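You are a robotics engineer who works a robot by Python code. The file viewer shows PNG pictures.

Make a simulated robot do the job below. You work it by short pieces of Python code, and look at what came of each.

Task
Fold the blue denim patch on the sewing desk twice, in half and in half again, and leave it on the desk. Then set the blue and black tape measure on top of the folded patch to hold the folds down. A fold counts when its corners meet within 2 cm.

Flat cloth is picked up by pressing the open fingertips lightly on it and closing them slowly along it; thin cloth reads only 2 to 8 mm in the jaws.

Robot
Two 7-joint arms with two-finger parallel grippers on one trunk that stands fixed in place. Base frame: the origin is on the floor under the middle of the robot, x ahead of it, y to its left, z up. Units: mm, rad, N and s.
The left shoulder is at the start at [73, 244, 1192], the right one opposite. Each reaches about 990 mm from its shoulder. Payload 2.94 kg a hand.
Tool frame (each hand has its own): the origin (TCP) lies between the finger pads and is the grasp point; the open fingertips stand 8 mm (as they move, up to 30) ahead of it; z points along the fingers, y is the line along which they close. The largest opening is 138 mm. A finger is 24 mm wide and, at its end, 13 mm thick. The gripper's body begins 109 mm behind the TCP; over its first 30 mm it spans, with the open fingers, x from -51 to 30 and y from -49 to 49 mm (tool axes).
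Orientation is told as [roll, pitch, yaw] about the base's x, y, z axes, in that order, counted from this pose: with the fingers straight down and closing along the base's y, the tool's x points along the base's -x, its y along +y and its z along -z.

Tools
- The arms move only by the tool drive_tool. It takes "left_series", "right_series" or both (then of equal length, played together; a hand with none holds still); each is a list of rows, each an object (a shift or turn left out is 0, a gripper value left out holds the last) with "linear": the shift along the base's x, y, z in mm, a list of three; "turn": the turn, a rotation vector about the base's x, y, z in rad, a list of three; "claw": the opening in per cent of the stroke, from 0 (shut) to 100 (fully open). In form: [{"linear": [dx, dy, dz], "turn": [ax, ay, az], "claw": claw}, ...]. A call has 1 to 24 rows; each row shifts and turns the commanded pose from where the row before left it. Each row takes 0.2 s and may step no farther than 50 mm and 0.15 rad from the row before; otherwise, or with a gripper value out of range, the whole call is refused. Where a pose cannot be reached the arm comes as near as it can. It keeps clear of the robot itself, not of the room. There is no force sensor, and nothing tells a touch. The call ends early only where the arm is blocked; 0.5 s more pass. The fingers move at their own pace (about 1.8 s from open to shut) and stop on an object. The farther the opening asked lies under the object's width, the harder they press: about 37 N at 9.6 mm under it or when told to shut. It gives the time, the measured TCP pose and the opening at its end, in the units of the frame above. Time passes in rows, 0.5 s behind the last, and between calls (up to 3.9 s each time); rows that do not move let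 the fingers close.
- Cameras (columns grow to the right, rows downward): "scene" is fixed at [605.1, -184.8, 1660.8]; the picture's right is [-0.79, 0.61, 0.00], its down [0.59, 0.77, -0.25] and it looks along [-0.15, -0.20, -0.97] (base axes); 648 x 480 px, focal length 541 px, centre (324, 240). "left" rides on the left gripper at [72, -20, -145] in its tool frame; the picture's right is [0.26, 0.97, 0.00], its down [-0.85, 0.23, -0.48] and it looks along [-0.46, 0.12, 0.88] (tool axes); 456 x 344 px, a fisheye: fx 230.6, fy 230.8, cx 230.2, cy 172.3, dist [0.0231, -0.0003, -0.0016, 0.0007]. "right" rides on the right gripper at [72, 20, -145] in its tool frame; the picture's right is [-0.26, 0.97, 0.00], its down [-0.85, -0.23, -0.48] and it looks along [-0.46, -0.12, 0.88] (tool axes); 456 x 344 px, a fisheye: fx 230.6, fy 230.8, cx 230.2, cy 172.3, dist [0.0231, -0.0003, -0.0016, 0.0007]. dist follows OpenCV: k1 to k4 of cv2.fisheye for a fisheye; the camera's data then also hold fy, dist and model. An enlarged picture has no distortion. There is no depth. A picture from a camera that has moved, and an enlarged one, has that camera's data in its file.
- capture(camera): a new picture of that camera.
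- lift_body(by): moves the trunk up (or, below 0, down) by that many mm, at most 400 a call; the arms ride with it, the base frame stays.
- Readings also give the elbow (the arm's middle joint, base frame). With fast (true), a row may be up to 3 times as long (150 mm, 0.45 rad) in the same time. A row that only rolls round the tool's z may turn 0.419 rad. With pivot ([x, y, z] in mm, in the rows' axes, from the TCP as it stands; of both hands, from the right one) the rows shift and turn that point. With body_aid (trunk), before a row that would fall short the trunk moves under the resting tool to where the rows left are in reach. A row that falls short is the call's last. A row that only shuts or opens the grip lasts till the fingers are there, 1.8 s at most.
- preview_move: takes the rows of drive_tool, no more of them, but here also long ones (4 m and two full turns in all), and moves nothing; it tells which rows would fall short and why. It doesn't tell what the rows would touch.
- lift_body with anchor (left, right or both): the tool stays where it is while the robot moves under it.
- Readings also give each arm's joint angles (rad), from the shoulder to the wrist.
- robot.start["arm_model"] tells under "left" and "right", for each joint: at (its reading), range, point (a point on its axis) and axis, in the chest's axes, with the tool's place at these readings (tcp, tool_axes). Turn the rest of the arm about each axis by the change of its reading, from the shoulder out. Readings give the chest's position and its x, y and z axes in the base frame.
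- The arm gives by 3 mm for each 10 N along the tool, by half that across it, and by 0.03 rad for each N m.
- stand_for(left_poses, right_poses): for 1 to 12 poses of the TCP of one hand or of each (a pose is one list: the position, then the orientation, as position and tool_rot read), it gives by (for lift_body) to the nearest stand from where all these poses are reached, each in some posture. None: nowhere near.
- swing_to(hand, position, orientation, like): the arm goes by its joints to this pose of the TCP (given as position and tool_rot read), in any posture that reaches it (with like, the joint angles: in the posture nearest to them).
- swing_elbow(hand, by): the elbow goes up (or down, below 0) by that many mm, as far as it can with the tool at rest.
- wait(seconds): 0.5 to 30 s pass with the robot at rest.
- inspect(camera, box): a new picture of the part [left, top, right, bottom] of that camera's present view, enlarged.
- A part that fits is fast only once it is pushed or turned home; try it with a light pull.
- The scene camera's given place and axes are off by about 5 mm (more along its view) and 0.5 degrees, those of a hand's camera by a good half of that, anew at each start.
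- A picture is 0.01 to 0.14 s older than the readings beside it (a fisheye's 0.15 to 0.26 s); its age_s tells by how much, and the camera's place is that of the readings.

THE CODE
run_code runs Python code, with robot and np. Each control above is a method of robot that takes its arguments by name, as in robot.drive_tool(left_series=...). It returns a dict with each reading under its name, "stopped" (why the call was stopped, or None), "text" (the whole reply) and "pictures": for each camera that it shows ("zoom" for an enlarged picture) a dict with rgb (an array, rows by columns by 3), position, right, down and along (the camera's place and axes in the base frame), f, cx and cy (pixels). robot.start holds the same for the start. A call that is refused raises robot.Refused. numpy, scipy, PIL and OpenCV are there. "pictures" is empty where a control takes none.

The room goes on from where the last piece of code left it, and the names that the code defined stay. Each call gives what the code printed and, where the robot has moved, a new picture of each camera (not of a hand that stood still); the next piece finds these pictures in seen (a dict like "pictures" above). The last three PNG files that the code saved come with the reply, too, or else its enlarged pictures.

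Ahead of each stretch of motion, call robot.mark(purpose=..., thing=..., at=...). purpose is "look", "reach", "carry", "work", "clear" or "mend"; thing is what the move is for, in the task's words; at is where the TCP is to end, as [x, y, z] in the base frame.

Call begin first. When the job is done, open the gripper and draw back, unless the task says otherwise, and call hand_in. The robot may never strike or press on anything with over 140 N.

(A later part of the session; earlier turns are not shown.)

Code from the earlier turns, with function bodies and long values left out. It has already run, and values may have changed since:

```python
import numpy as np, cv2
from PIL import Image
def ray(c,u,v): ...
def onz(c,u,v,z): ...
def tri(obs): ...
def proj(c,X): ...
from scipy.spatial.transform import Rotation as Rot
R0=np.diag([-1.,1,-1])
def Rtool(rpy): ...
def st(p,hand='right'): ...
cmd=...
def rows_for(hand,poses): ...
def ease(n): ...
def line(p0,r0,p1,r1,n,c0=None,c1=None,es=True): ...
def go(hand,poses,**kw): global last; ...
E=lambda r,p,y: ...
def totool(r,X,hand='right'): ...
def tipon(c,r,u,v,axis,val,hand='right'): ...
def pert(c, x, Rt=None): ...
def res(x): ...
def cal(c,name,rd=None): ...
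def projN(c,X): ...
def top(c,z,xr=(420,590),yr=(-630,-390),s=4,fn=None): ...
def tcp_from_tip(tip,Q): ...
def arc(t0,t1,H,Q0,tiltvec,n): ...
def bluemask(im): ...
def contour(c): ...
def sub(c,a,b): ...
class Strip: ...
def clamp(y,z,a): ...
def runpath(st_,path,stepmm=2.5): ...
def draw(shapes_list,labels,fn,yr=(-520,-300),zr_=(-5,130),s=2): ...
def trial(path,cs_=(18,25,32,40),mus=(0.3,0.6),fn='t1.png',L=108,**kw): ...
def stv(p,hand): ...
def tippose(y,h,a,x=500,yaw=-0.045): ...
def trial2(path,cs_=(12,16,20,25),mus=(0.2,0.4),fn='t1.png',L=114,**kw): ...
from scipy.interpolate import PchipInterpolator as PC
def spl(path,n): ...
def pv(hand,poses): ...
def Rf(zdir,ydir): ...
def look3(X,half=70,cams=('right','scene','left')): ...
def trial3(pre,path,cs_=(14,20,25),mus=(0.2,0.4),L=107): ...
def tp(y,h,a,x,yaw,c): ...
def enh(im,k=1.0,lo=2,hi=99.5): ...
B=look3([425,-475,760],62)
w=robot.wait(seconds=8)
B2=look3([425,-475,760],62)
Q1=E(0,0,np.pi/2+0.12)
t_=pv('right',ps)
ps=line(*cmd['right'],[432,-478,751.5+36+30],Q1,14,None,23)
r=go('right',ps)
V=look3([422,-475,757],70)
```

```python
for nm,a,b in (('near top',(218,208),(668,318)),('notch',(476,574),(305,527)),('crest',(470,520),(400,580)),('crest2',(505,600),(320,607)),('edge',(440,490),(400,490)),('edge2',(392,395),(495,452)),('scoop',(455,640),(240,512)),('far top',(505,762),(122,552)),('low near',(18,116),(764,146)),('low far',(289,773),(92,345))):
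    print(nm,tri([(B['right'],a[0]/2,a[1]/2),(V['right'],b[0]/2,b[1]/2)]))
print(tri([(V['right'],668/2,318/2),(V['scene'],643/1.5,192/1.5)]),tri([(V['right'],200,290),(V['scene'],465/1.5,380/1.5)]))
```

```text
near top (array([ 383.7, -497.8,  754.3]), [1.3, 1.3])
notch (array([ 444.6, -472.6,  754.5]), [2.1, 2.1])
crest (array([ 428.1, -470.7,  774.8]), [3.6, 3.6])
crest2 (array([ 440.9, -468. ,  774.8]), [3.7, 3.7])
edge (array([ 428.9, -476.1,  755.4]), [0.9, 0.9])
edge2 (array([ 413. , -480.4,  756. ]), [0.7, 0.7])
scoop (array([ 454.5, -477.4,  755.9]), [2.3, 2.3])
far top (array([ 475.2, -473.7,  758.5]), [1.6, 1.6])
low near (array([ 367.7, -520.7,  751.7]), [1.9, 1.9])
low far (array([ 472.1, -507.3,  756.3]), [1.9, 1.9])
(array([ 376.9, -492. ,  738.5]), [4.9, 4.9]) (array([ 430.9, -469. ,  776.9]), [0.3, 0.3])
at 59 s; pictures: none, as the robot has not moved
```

```python
def vp(x,y,z,Qq=None,c=None): return (np.array([x,y,z],float),Q1 if Qq is None else Qq,c)
zt0=781.5
pts=[(-477,31),(-475,25),(-472,21),(-468.5,18.5),(-465.5,15.5),(-464,12),(-464,8.5),(-465.5,5.5),(-468,3),(-470,1),(-471,0)]
ps=[vp(432+(-474-y)*0.12,y,zt0+h) for y,h in pts]
robot.mark(purpose='mend',thing='blue denim patch',at=[432,-471,781.5])
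r=go('right',ps)
V=look3([422,-475,757],70)
for n,k_ in(('right',2),('scene',1.5)): Image.fromarray(enh(V[n]['rgb'],k_)).save(f'{n}.png')
Image.fromarray(cv2.resize(V['left']['rgb'],None,fx=1.5,fy=1.5,interpolation=cv2.INTER_CUBIC)).save('t1.png')
```

```text
stopped None cmd [ 431.6 -471.   781.5] meas [431.7, -469.5, 782.9] [0.0, 0.001, 1.695] gap 31.3 t 61.3
at 61 s; pictures: scene, right, right.png, scene.png, t1.png
```

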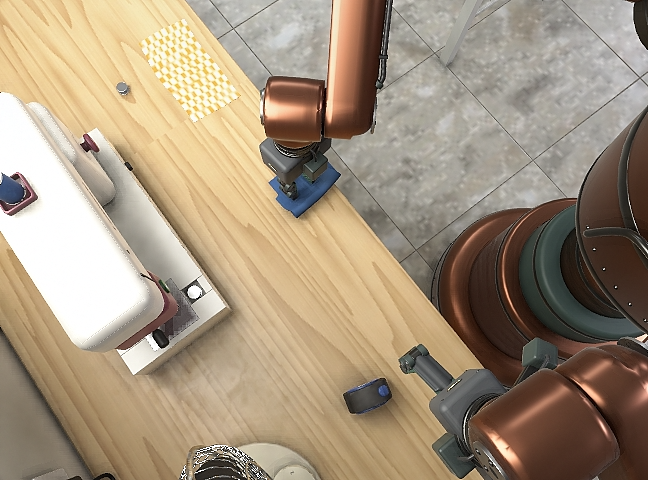

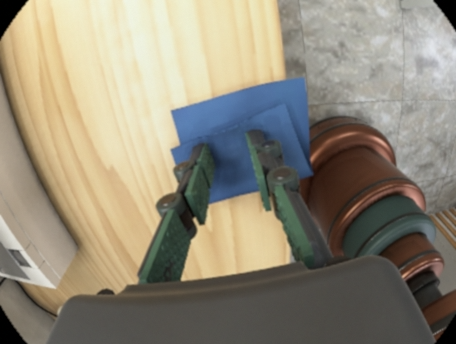

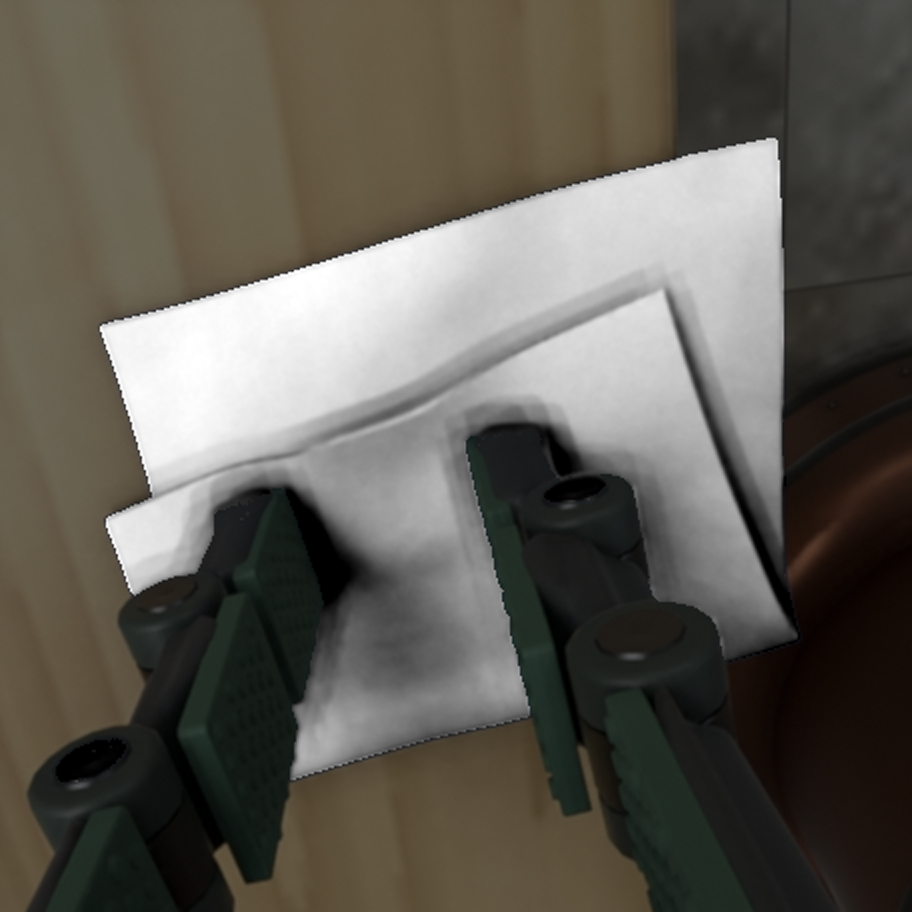

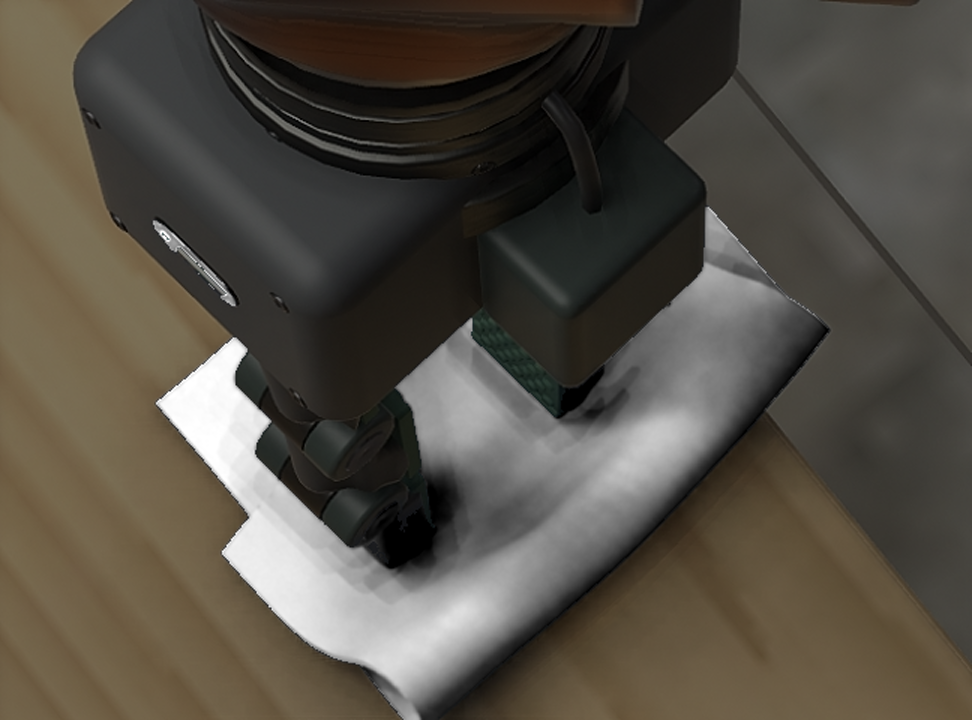

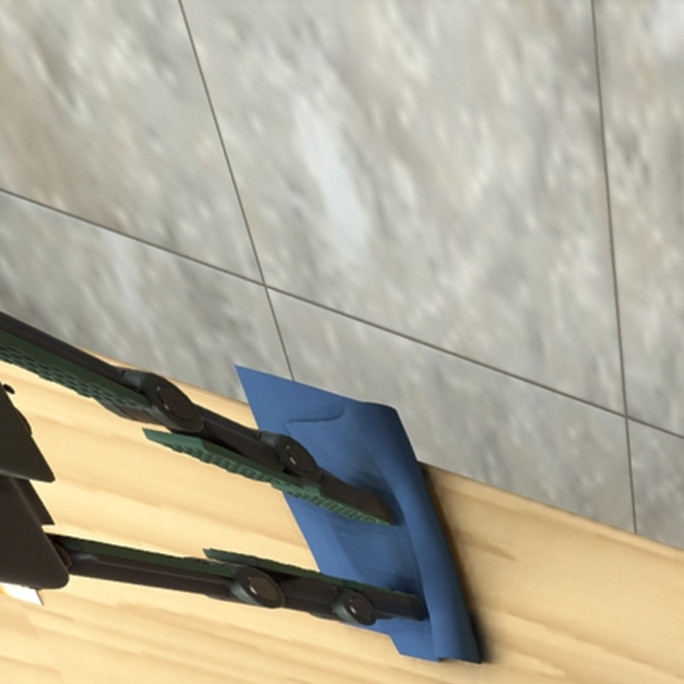

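```python
c=V['right']
tn,tf,bn,bf=[onz(c,u/2,v/2,z) for u,v,z in((665,290,754),(106,519,753),(777,138,751),(100,325,751))]
print(tn,tf,bn,bf); print(bn-tn,bf-tf)
ang=lambda a,b: np.arctan2(b[1]-a[1],b[0]-a[0])
print(ang(tn,tf),ang(bn,bf))
top(c,753,xr=(340,500),yr=(-540,-390),fn='t1.png')
```

```text
[ 384.5 -501.2  754. ] [ 480.6 -476.1  753. ] [ 367. -520.  751.] [ 473.2 -508.   751. ]
[-17.5 -18.9  -3. ] [ -7.4 -31.9  -2. ]
0.2545989944876327 0.11221977677993523
at 61 s; pictures: t1.png
```

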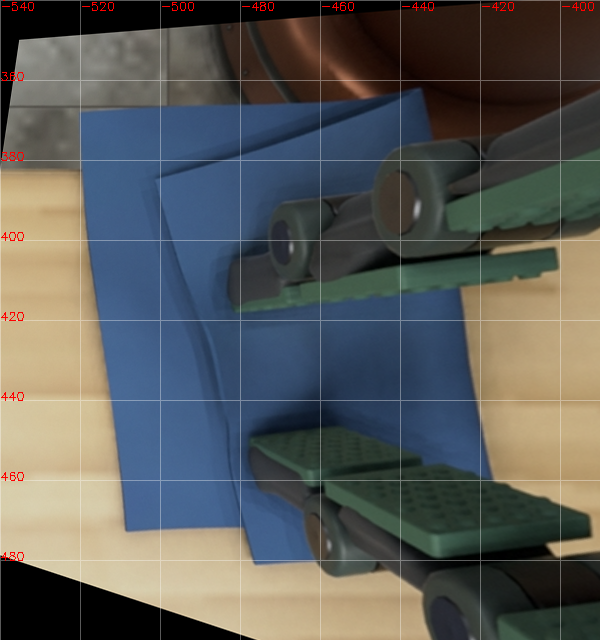

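```python
P0=np.array([431.6,-471,783.6]);P1=np.array([422,-496.5,783.6]);Q2=E(0,0,np.pi/2+0.12-0.142)
full=line(P0,Q1,P1,Q2,8,es=False)
robot.mark(purpose='mend',thing='blue denim patch',at=[422,-496.5,783.6])
r=go('right',[(P0+[0,-0.5,0],Q1,None)]+full[:4])
V=look3([422,-480,757],70,cams=('right','scene'))
im=top(V['right'],753,xr=(340,500),yr=(-550,-400)); im2=top(V['scene'],753,xr=(340,500),yr=(-550,-400)); Image.fromarray(np.hstack([im,im2])).save('t1.png')
```

```text
stopped None cmd [ 426.8 -483.8  783.6] meas [427.6, -482.8, 783.2] [0.0, -0.002, 1.621] gap 31.3 t 62.7
at 63 s; pictures: scene, right, t1.png
```

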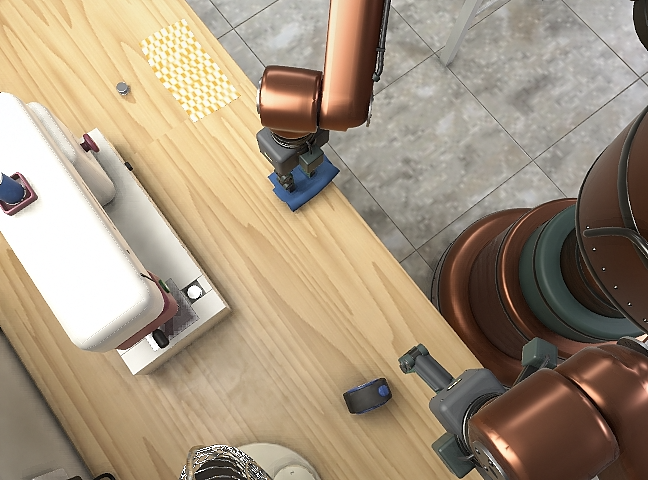

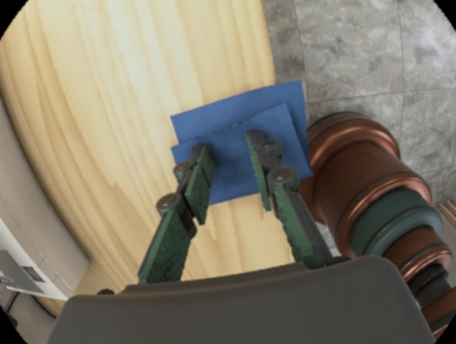

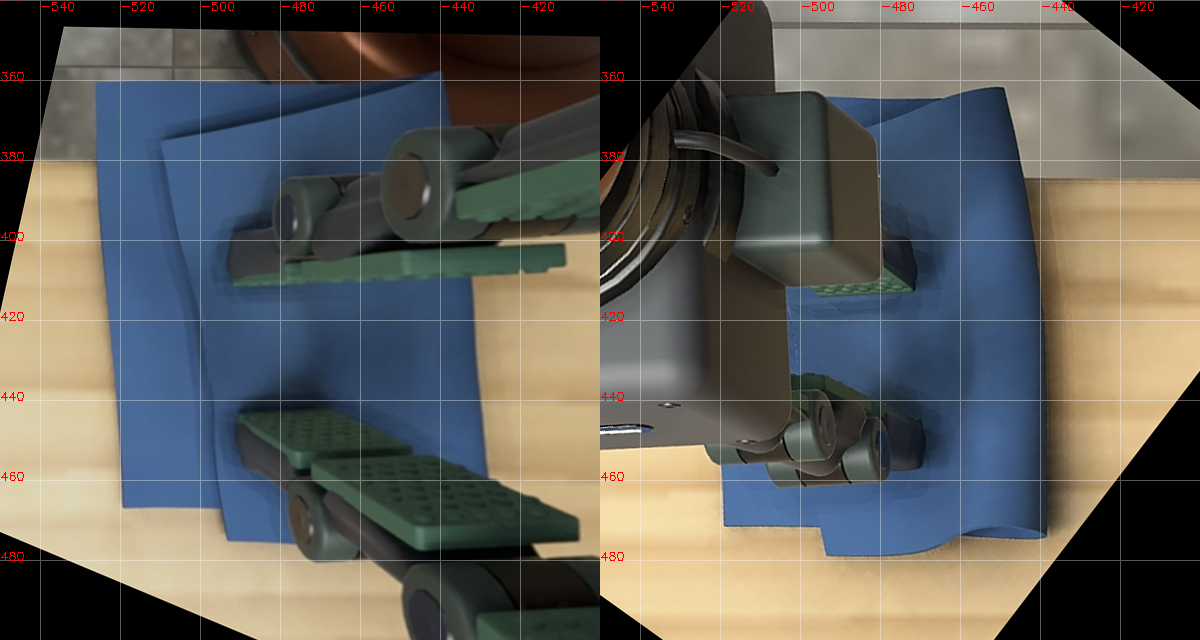

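```python
P0=cmd['right'][0].copy();Qa=cmd['right'][1]
Pa=P0+[0,-0.5,3.2];Pb=P0+[-4,-14,3.2];Qb=E(0,0,1.62-0.06)
robot.mark(purpose='mend',thing='blue denim patch',at=[float(a) for a in Pb])
r=go('right',[(Pa,Qa,None)]+line(Pa,Qa,Pb,Qb,5,es=False))
V=look3([418,-485,757],70,cams=('right','scene'))
im=top(V['right'],753,xr=(340,500),yr=(-560,-410)); im2=top(V['scene'],753,xr=(340,500),yr=(-560,-410)); Image.fromarray(np.hstack([im,im2])).save('t1.png')
Image.fromarray(enh(V['right']['rgb'],2)).save('t2.png')
```

```text
stopped None cmd [ 422.8 -497.8  786.8] meas [422.1, -496.4, 785.6] [0.0, -0.004, 1.563] gap 31.3 t 64.5
at 65 s; pictures: scene, right, t1.png, t2.png
```

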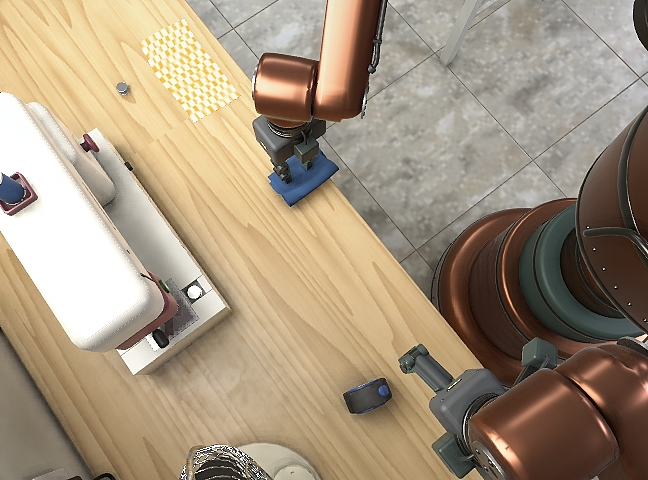

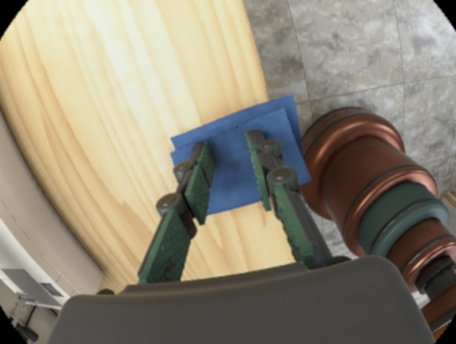

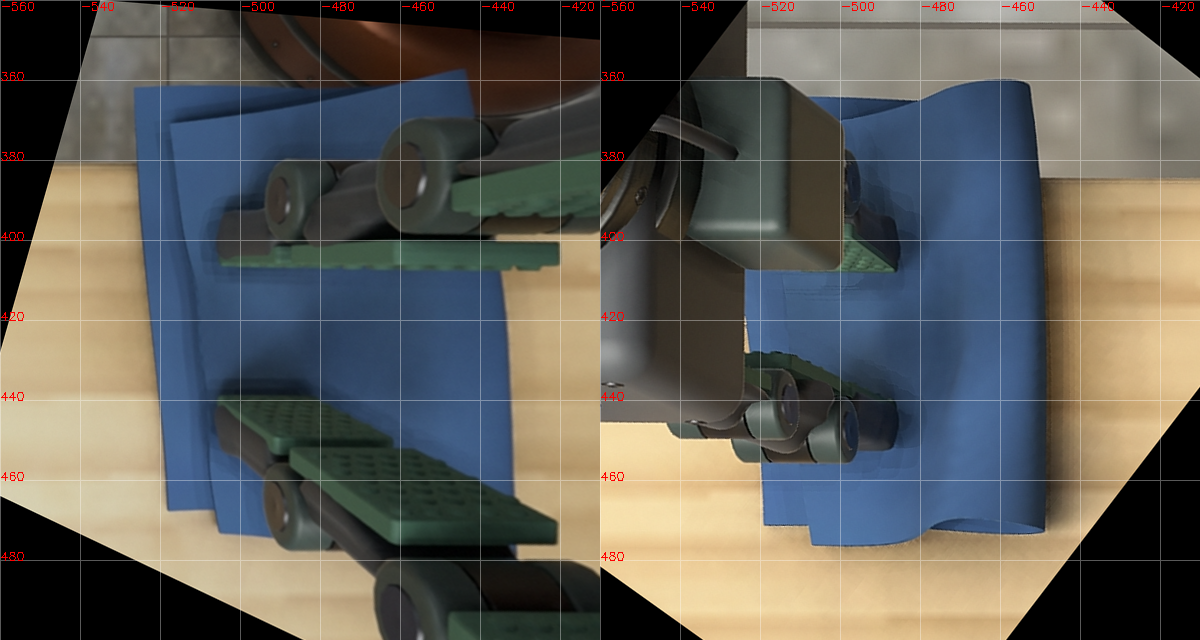

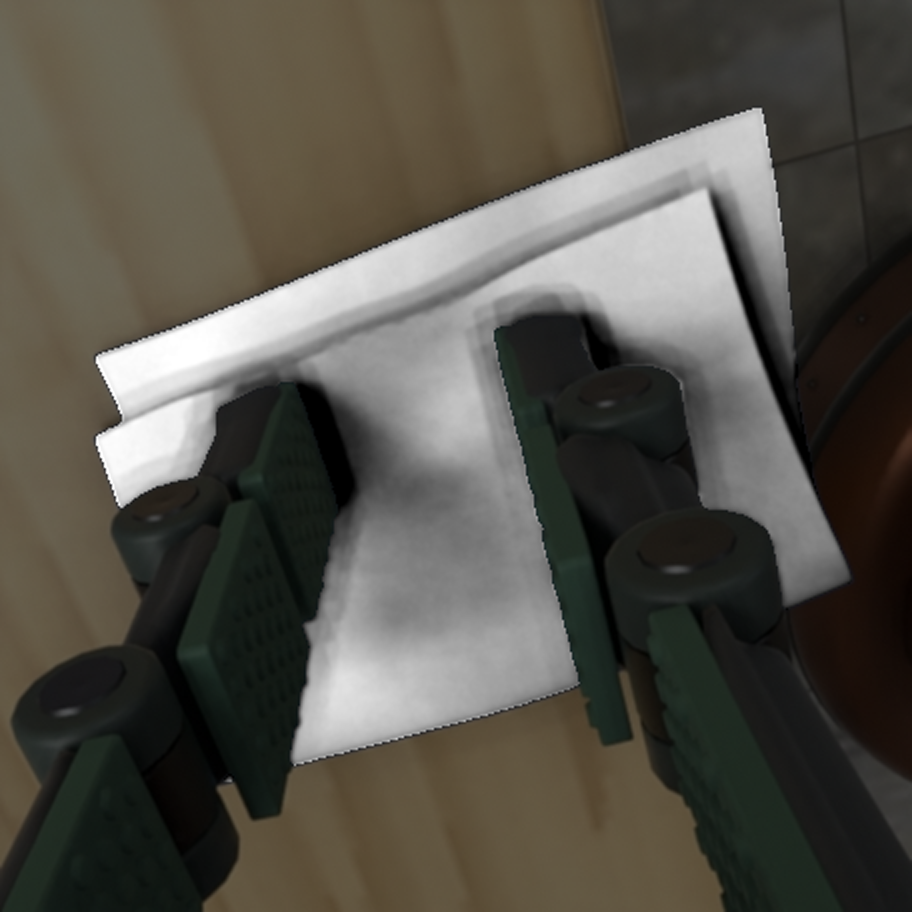

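```python
P0=cmd['right'][0].copy();Qa=cmd['right'][1]
Pb=P0+[-7.5,-13.5,0.3];Qb=E(0,0,1.545)
robot.mark(purpose='mend',thing='blue denim patch',at=[float(a) for a in Pb])
r=go('right',line(P0,Qa,Pb,Qb,5,es=False))
robot.mark(purpose='work',thing='blue denim patch',at=[420,-464,808])
Qc=E(0,0,np.pi/2+0.05)
Qm=Rot.from_rotvec((Qc*Qb.inv()).as_rotvec()*0.5)*Qb
r=go('right',[(Pb+[0,0,7],Qb,None),(Pb+[0.5,3,18],Qb,None),(Pb+[2,15,25],Qm,None),(Pb+[3.5,34,25],Qc,None),(np.array([420,-464,808.]),Qc,None)])
V=look3([418,-485,757],70,cams=('right','scene'))
im=top(V['right'],753,xr=(340,500),yr=(-560,-410)); im2=top(V['scene'],753,xr=(340,500),yr=(-560,-410)); Image.fromarray(np.hstack([im,im2])).save('t1.png')
Image.fromarray(enh(V['right']['rgb'],2)).save('t2.png')
```

```text
stopped None cmd [ 415.3 -511.2  787.1] meas [415.9, -510.2, 787.0] [-0.004, -0.001, 1.544] gap 31.3 t 65.9
stopped None cmd [ 420. -464.  808.] meas [421.3, -463.8, 807.2] [-0.006, 0.002, 1.615] gap 31.3 t 67.3
at 67 s; pictures: scene, right, t1.png, t2.png
```

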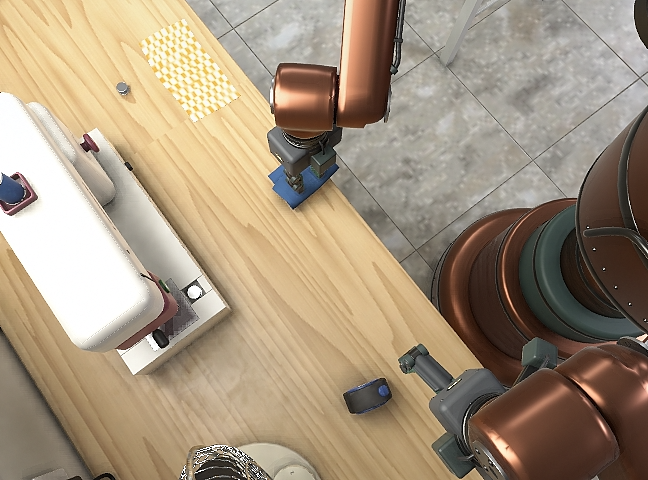

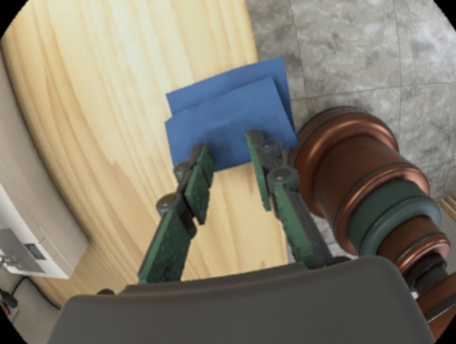

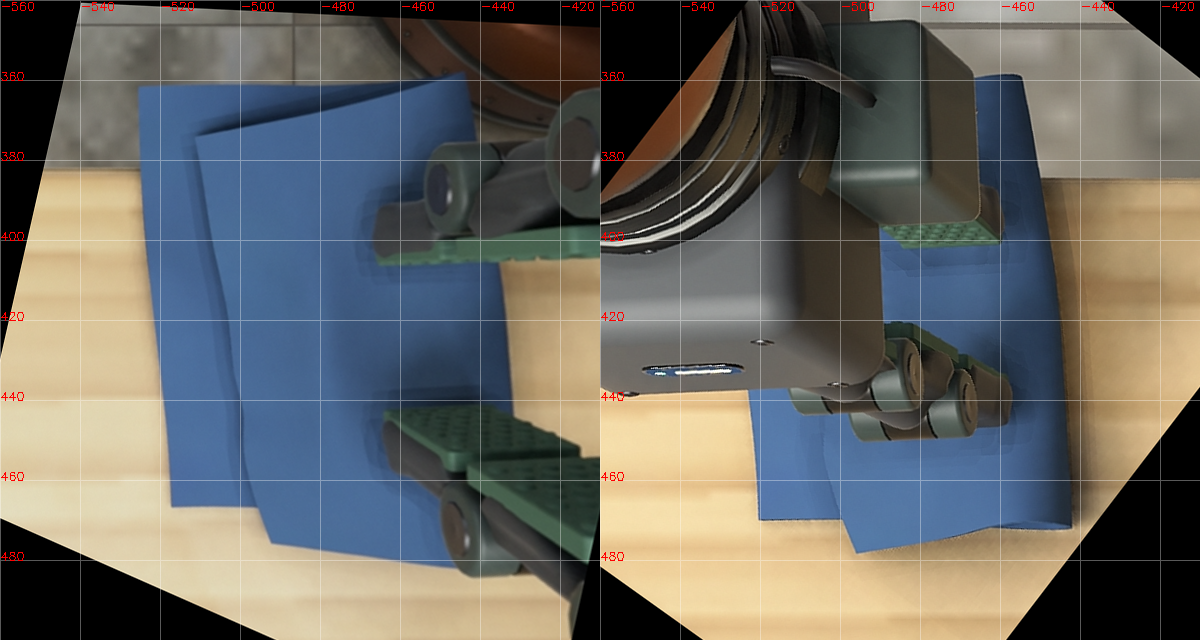

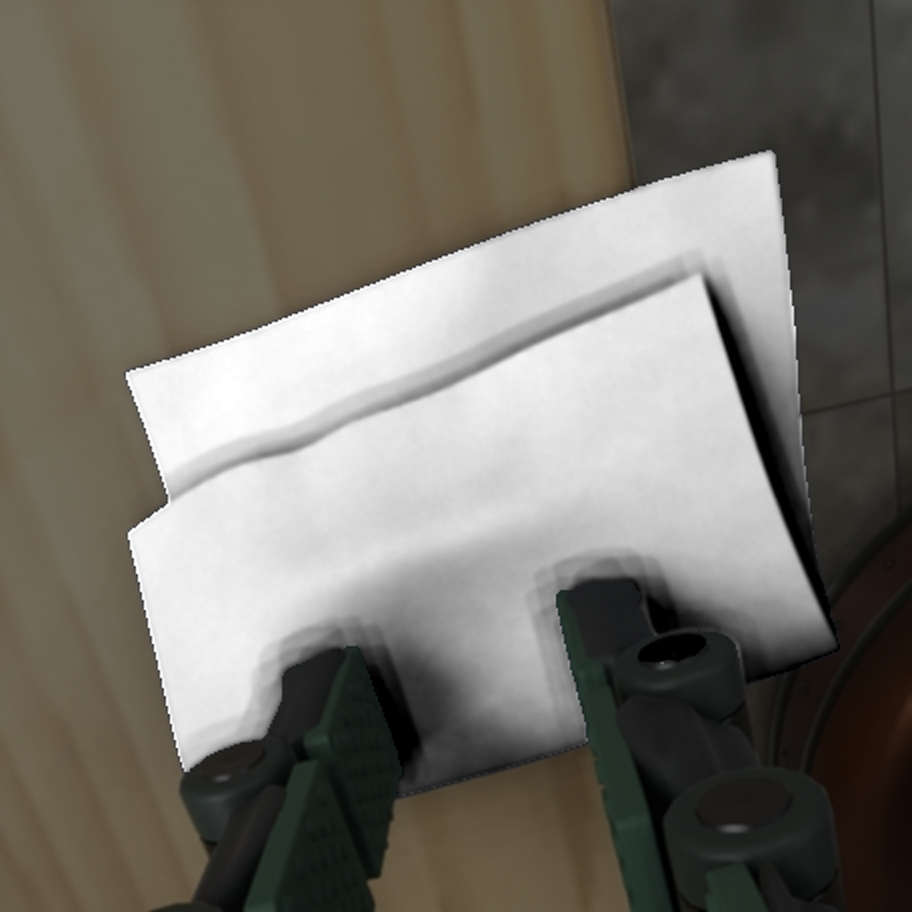

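```python
V=look3([418,-485,757],70)
Image.fromarray(enh(V['scene']['rgb'],1.5)).save('t1.png');Image.fromarray(cv2.resize(V['left']['rgb'],None,fx=2,fy=2,interpolation=cv2.INTER_CUBIC)).save('t2.png');Image.fromarray(enh(V['right']['rgb'],2)).save('t3.png')
```

```text
at 67 s; pictures: t1.png, t2.png, t3.png
```

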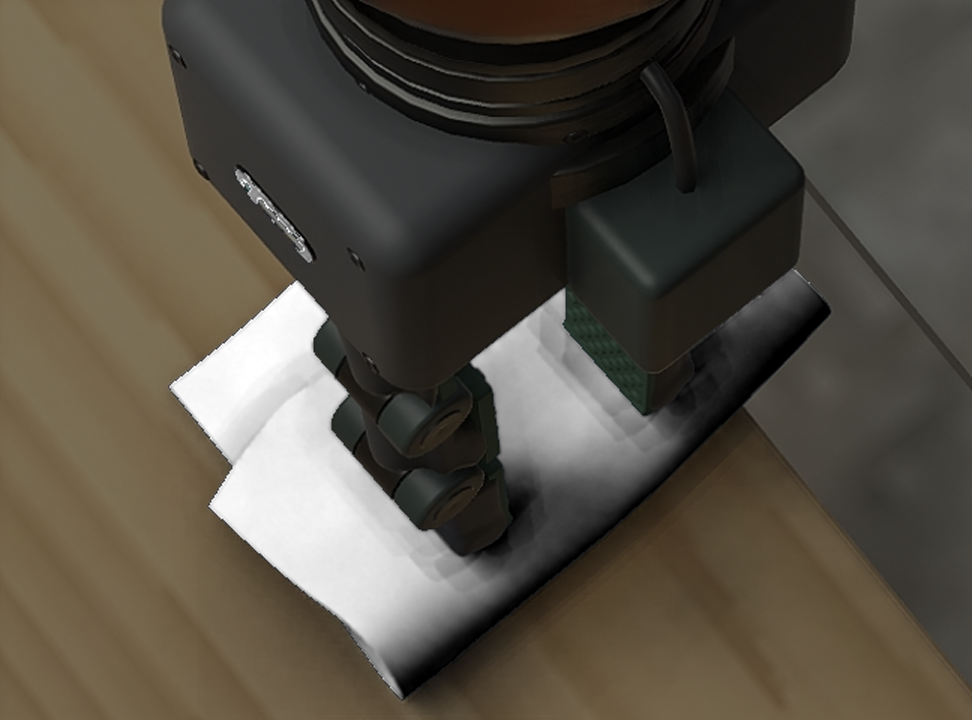

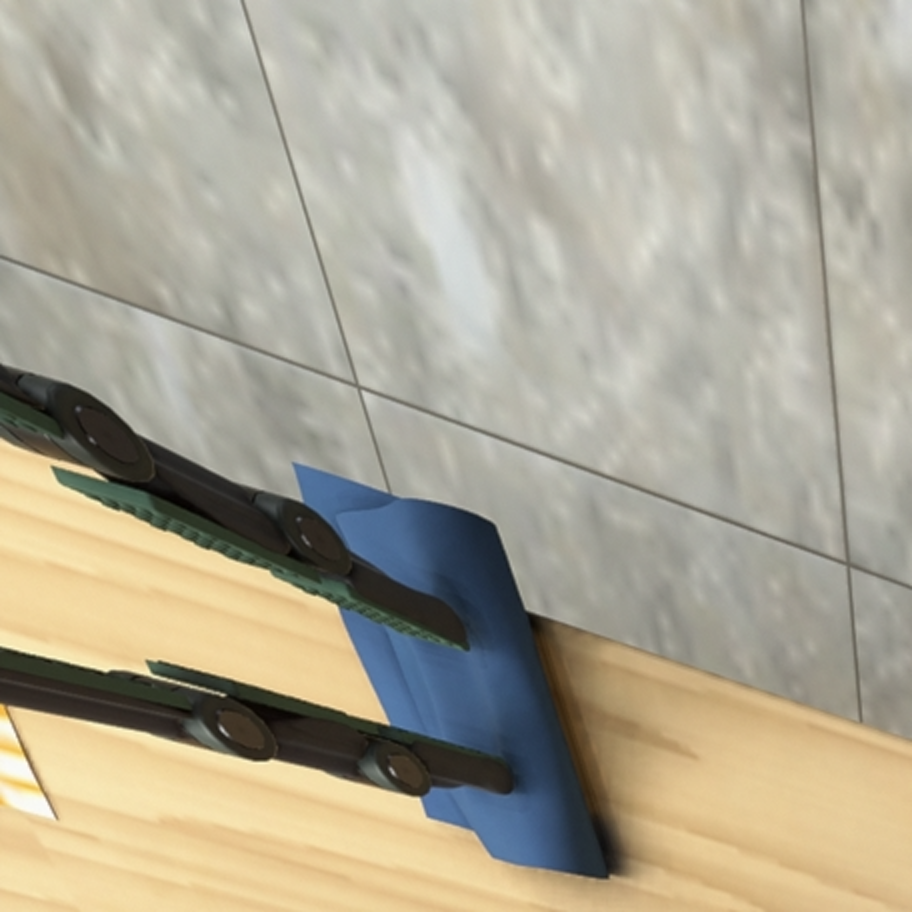

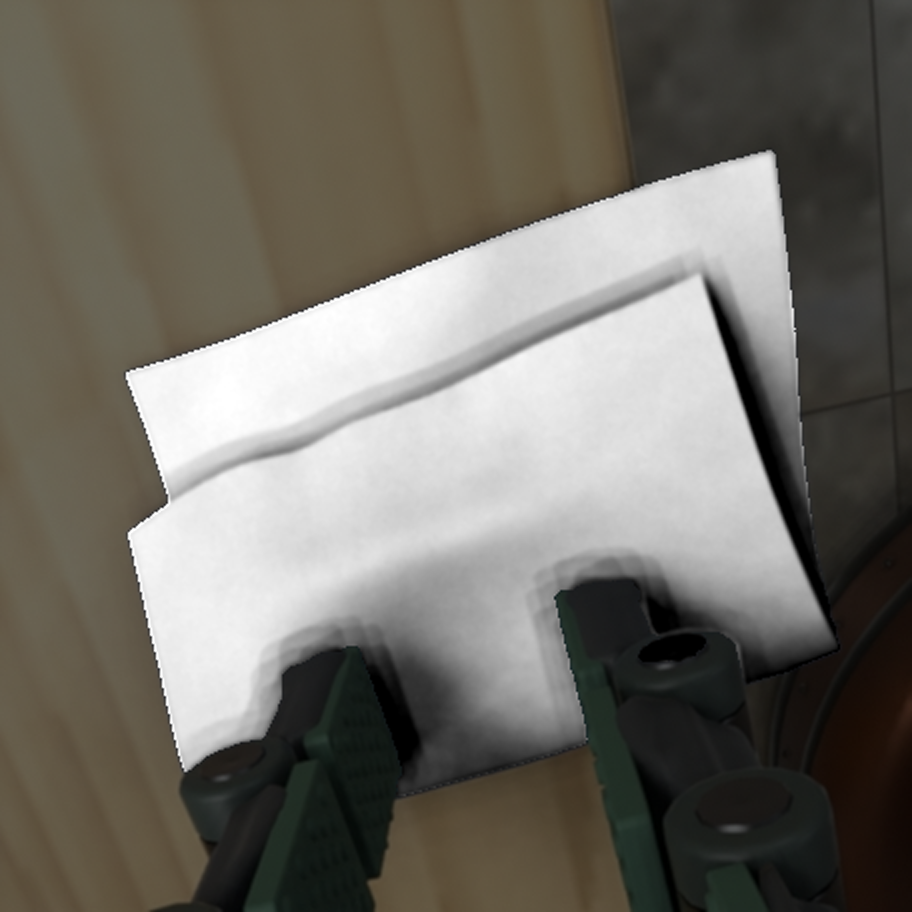

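```python
R_=lambda u,v:(V['right'],u/2,v/2);S_=lambda u,v:(V['scene'],u/1.5,v/1.5);L_=lambda u,v:(V['left'],u/2,v/2)
print('top far',tri([R_(129,534),S_(209,506),L_(494,858)]))
print('bot far',tri([R_(126,373),S_(170,387),L_(427,817)]))
print('top near',tri([R_(702,275),L_(336,514)]))
print('bot near',tri([R_(773,151),L_(293,462)]))
print('crease near',tri([R_(838,650),S_(830,313),L_(496,526)]))
print('crease far',tri([S_(403,698),L_(608,878)]))
```

```text
top far (array([ 477. , -493.5,  751.9]), [2.2, 2.7, 1.0])
bot far (array([ 468.4, -518.5,  750.5]), [2.1, 2.5, 0.6])
top near (array([ 373.4, -510.9,  753. ]), [0.4, 0.4])
bot near (array([ 360.9, -525.2,  748.9]), [0.4, 0.4])
crease near (array([ 360.8, -449. ,  760. ]), [2.0, 3.4, 2.5])
crease far (array([ 471.5, -442.4,  752.6]), [0.0, 0.0])
at 67 s; pictures: none, as the robot has not moved
```

```python
def yq(a): return E(0,0,np.pi/2+a)
pts=[(420.5,-464,33,0.06),(422,-456,36,0.085),(423.5,-445,33,0.11),(424,-441.5,27,0.12),(423.8,-442,22,0.115),(423,-444.5,17.5,0.095),(422,-447.5,13,0.07),(420.7,-450.5,9,0.045),(419.5,-453,6,0.02)]
ps=[vp(x,y,zt0+h,yq(a)) for x,y,h,a in pts]
robot.mark(purpose='work',thing='blue denim patch',at=[419.5,-453,787.5])
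r=go('right',ps)
def show(X=[418,-485,757]):
    global V
    V=look3(X,70)
    im=top(V['right'],753,xr=(340,500),yr=(-560,-410)); im2=top(V['scene'],753,xr=(340,500),yr=(-560,-410)); Image.fromarray(np.hstack([im,im2])).save('t1.png')
    Image.fromarray(np.hstack([enh(V['right']['rgb'],1.5),cv2.resize(V['left']['rgb'],None,fx=1.5,fy=1.5,interpolation=cv2.INTER_CUBIC)])).save('t2.png')
show()
```

```text
stopped None cmd [ 419.5 -453.   787.5] meas [419.4, -453.0, 786.6] [0.001, 0.0, 1.593] gap 31.3 t 69.7
at 70 s; pictures: scene, right, t1.png, t2.png
```

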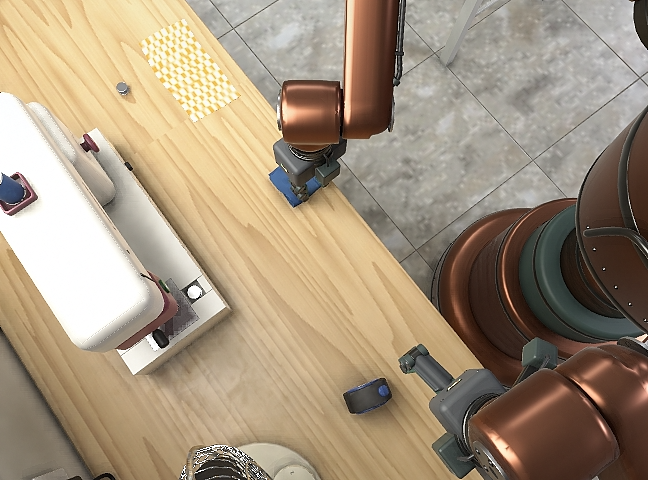

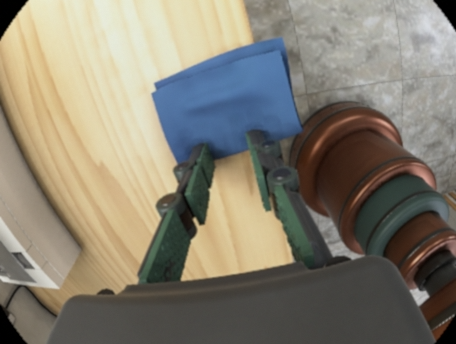

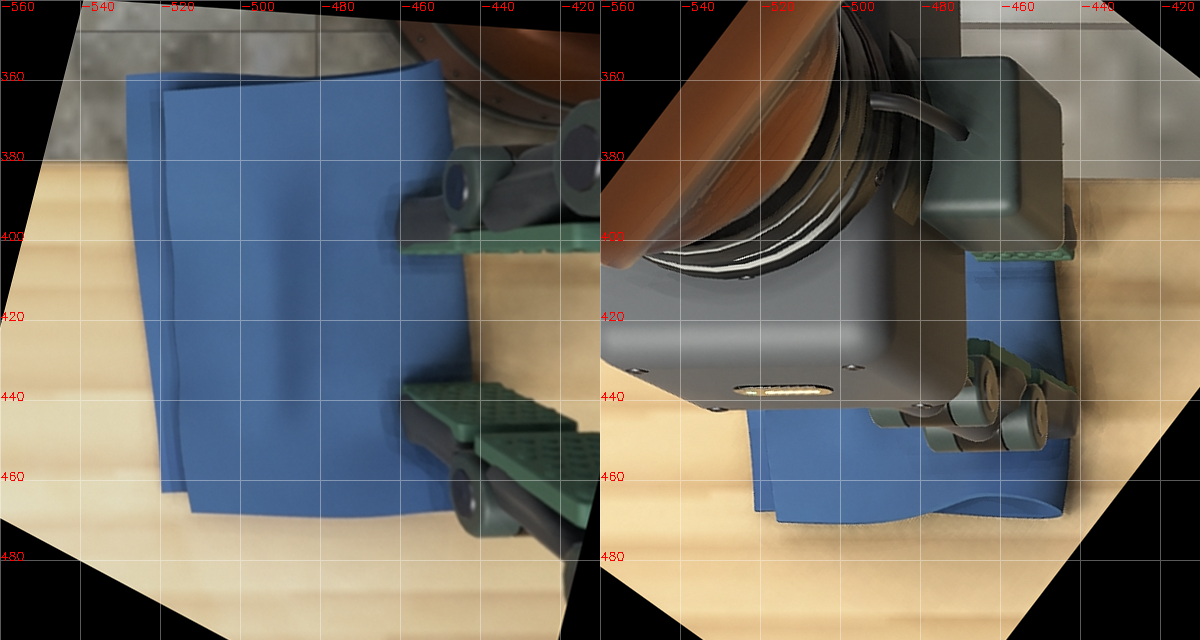

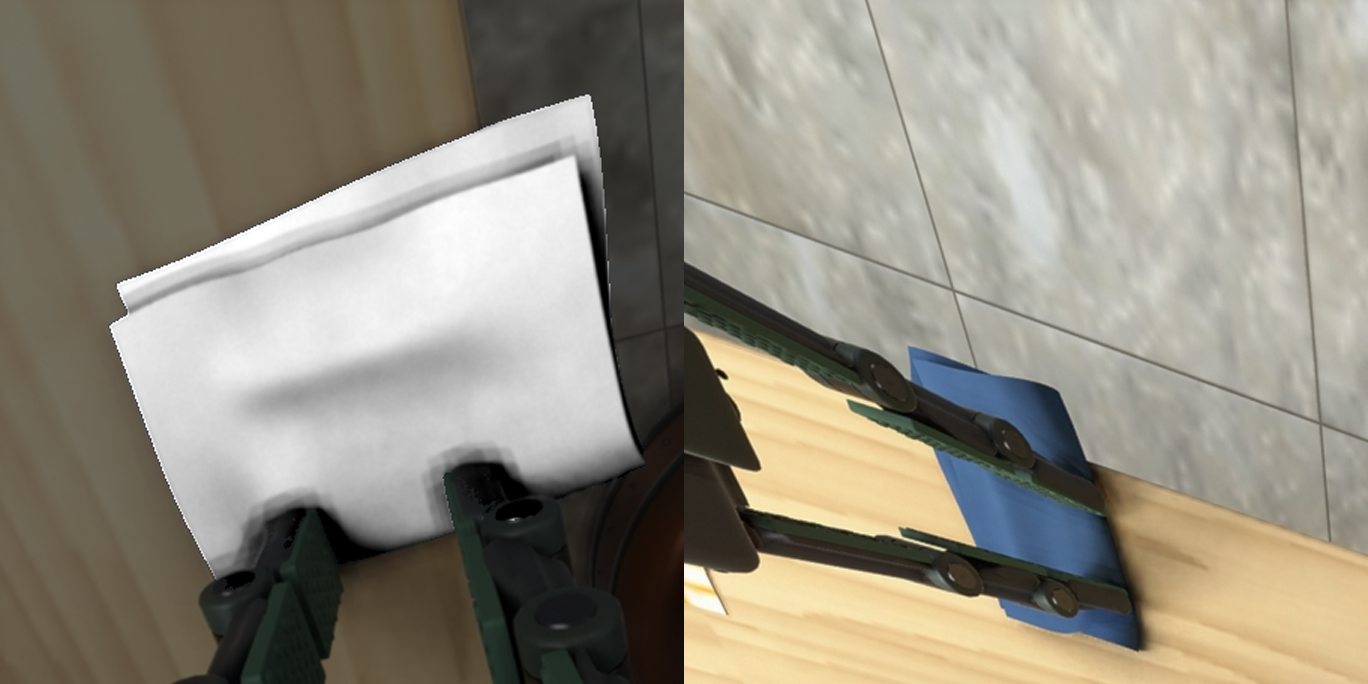

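```python
robot.mark(purpose='work',thing='blue denim patch',at=[417.5,-457,779.5])
ps=[vp(x,y,zt0+h,yq(a)) for x,y,h,a in [(418.5,-455.5,4.5,0.025),(417.7,-457,3,0.03),(417.5,-457,0.5,0.03),(417.5,-457,-1.5,0.03),(417.5,-457,-2,0.03),(417.5,-457,-2,0.03),(417.5,-457,-2,0.03)]]
r=go('right',ps)
robot.mark(purpose='clear',thing='blue denim patch',at=[400,-465,827])
ps=[vp(x,y,zt0+h,yq(a)) for x,y,h,a in [(417.5,-457,5,0.03),(417.5,-457,18,0.03),(414,-458,33,0.03),(407,-461,42,0.03),(400,-465,46,0.03)]]
r=go('right',ps)
show()
```

```text
stopped None cmd [ 417.5 -457.   779.5] meas [417.3, -456.4, 781.7] [0.001, 0.001, 1.602] gap 31.3 t 71.3
stopped None cmd [ 400.  -465.   827.5] meas [400.9, -464.0, 826.9] [0.001, 0.001, 1.601] gap 31.3 t 73.0
at 73 s; pictures: scene, right, t1.png, t2.png
```

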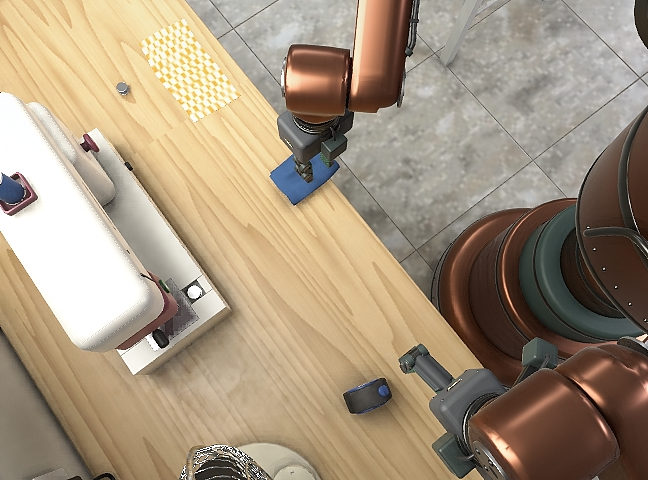

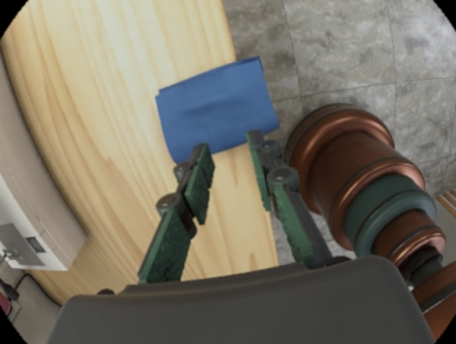

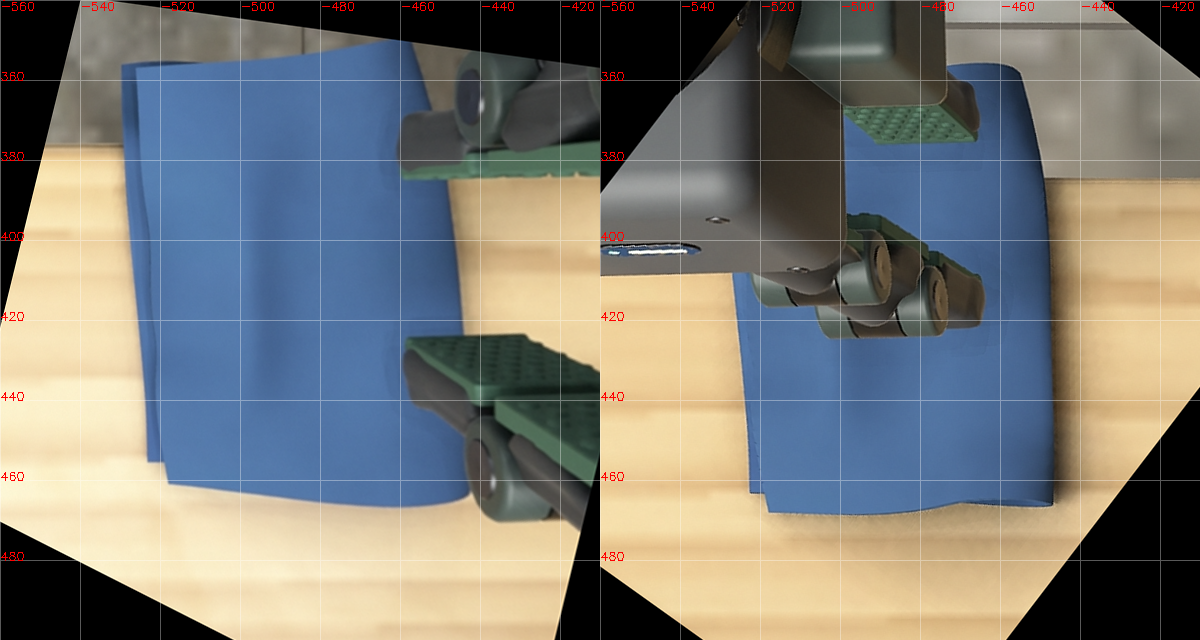

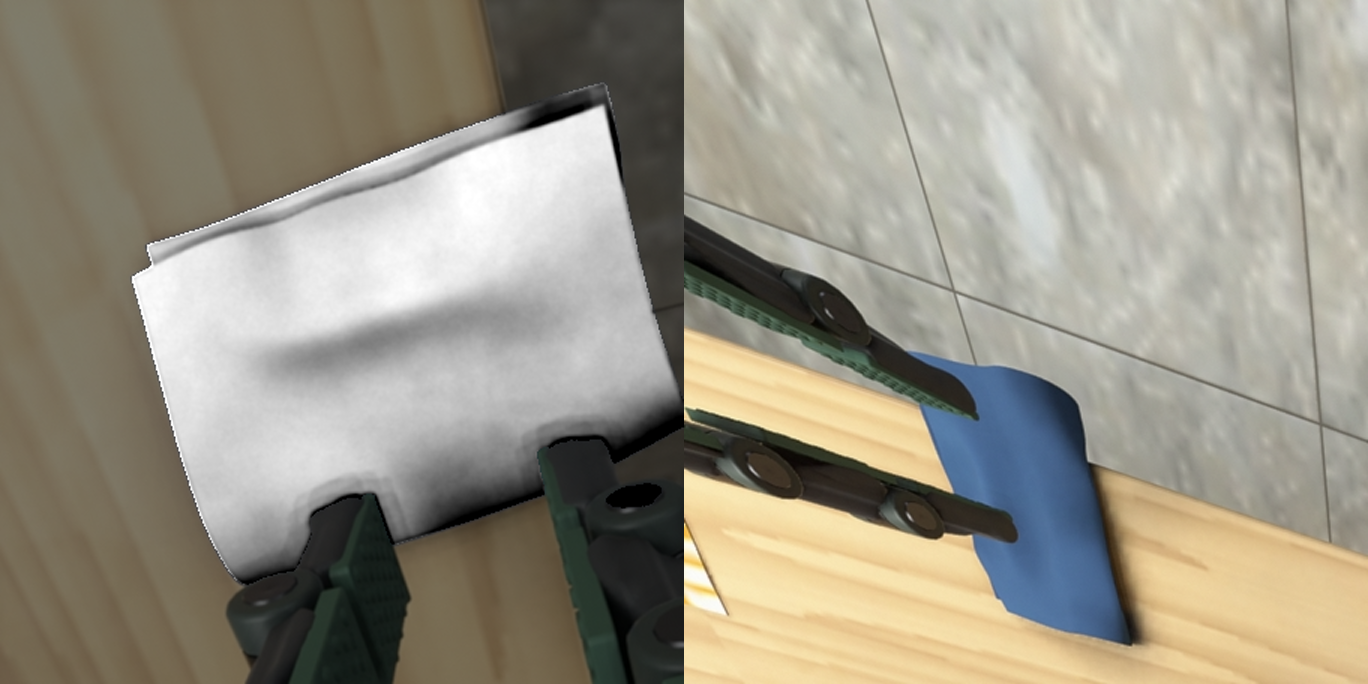

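```python
def epose(x,y,z,e,yaw=0.05,c=None,tip=28.5):
    # fingertip centre at x,y,z; fingers point along +x (turned by yaw), e rad below the horizontal; closing in the vertical plane
    Qk=Rot.from_rotvec([0,0,yaw])*Rot.from_rotvec([0,-(np.pi/2-e),0])*E(0,0,np.pi/2)
    return (np.array([x,y,z],float)-tip*(Qk.as_matrix()@R0)[:,2],Qk,c)
def spl2(path,n,wt=(1,1,1,110,110)):
    A=np.array(path,float); d=np.r_[0,np.cumsum(np.linalg.norm(np.diff(A[:,:len(wt)],axis=0)*wt,axis=1))]
    return PC(d/d[-1],A)(ease(n))
path=[(400,-465,799,np.pi/2,0.03),(365,-478,803,1.2,0.04),(335,-489,790,0.75,0.05),(330,-494,768,0.44,0.05)]
ps=[epose(*p,c=40) for p in spl2(path,12)]; ps+= [ps[-1]]
t_=pv('right',ps);print(t_)
print(max(np.linalg.norm(q['turn']) for q in rows_for('right',ps)))
if t_.startswith('every'):
    robot.mark(purpose='reach',thing='blue denim patch',at=[float(a) for a in ps[-1][0]])
    r=go('right',ps); print(r['right_joint angles'],r['right_elbow'])
    V=look3([400,-492,757],75)
```

```text
every row is in reach
0.12284279035160486
stopped None cmd [ 304.2 -495.3  780.1] meas [304.8, -496.0, 780.1] [-1.132, -0.002, 1.621] gap 55.2 t 76.6
[0.88, 1.686, -2.471, 1.983, -1.419, -1.297, 1.332] [122.7, -617.4, 1213.8]
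at 77 s; pictures: scene, right, 236_zoom.png, 238_zoom.png, 240_zoom.png
```

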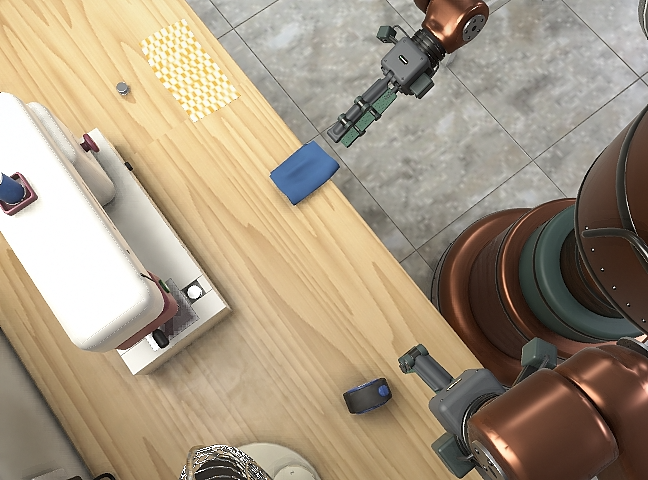

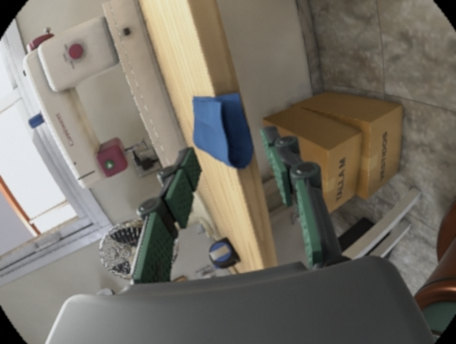

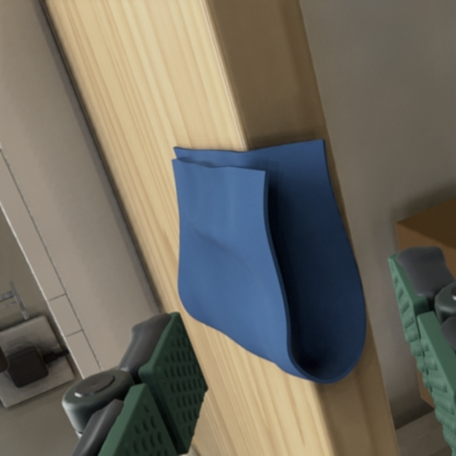

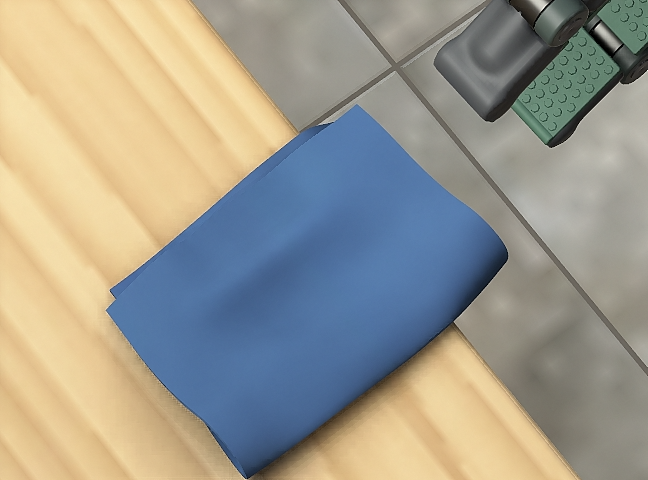

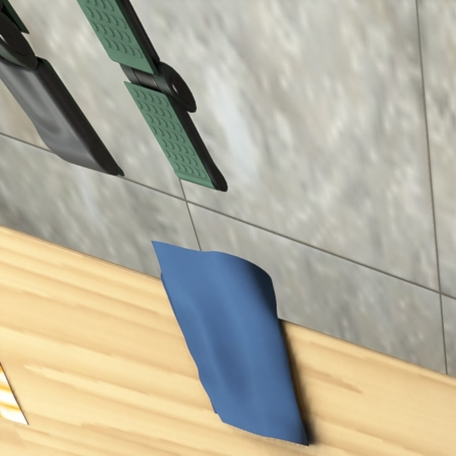

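```python
print('top near',tri([(V['right'],266,170),(V['scene'],357,104),(V['left'],152,240)]))
def onx(c,u,v,x):
    p,d=ray(c,u,v); return p+d*(x-p[0])/d[0]
for u,v in((323,139),(345,220),(363,300),(360,360),(330,383),(266,170),(270,240),(287,300),(290,355)):
    print((u,v),onx(V['right'],u,v,357),onx(V['right'],u,v,366))
for u,v in((208,0),(246,150),(322,400)): print('desk top edge',onz(V['right'],u,v,750),onx(V['right'],u,v,383))
print(onx(V['right'],298,0,383))
top(V['scene'],755,xr=(340,500),yr=(-560,-410),fn='t1.png')
print(V['right']['position'])
```

```text
top near (array([ 362.7, -523.9,  752.3]), [1.0, 2.1, 1.9])
(323, 139) [ 357.  -527.1  736.1] [ 366.  -525.   731.9]
(345, 220) [ 357.  -502.5  734.9] [ 366.  -499.2  730.6]
(363, 300) [ 357.  -475.5  734.8] [ 366.  -470.9  730.6]
(360, 360) [ 357.  -455.7  740.6] [ 366.  -450.1  736.6]
(330, 383) [ 357.  -452.6  753. ] [ 366.  -447.   749.6]
(266, 170) [ 357.  -524.7  755.1] [ 366.  -522.5  751.8]
(270, 240) [ 357.  -505.7  759.5] [ 366.  -502.5  756.5]
(287, 300) [ 357.  -486.2  759.5] [ 366.  -482.1  756.4]
(290, 355) [ 357.  -468.5  763.5] [ 366.  -463.6  760.6]
desk top edge [ 380.1 -567.7  750. ] [ 383.  -567.7  749. ]
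desk top edge [ 383.6 -526.   750. ] [ 383.  -526.1  750.2]
desk top edge [ 377.5 -434.6  750. ] [ 383.  -431.   748.1]
[ 383.  -560.9  722. ]
[ 167.5 -572.1  824.2]
at 77 s; pictures: t1.png
```

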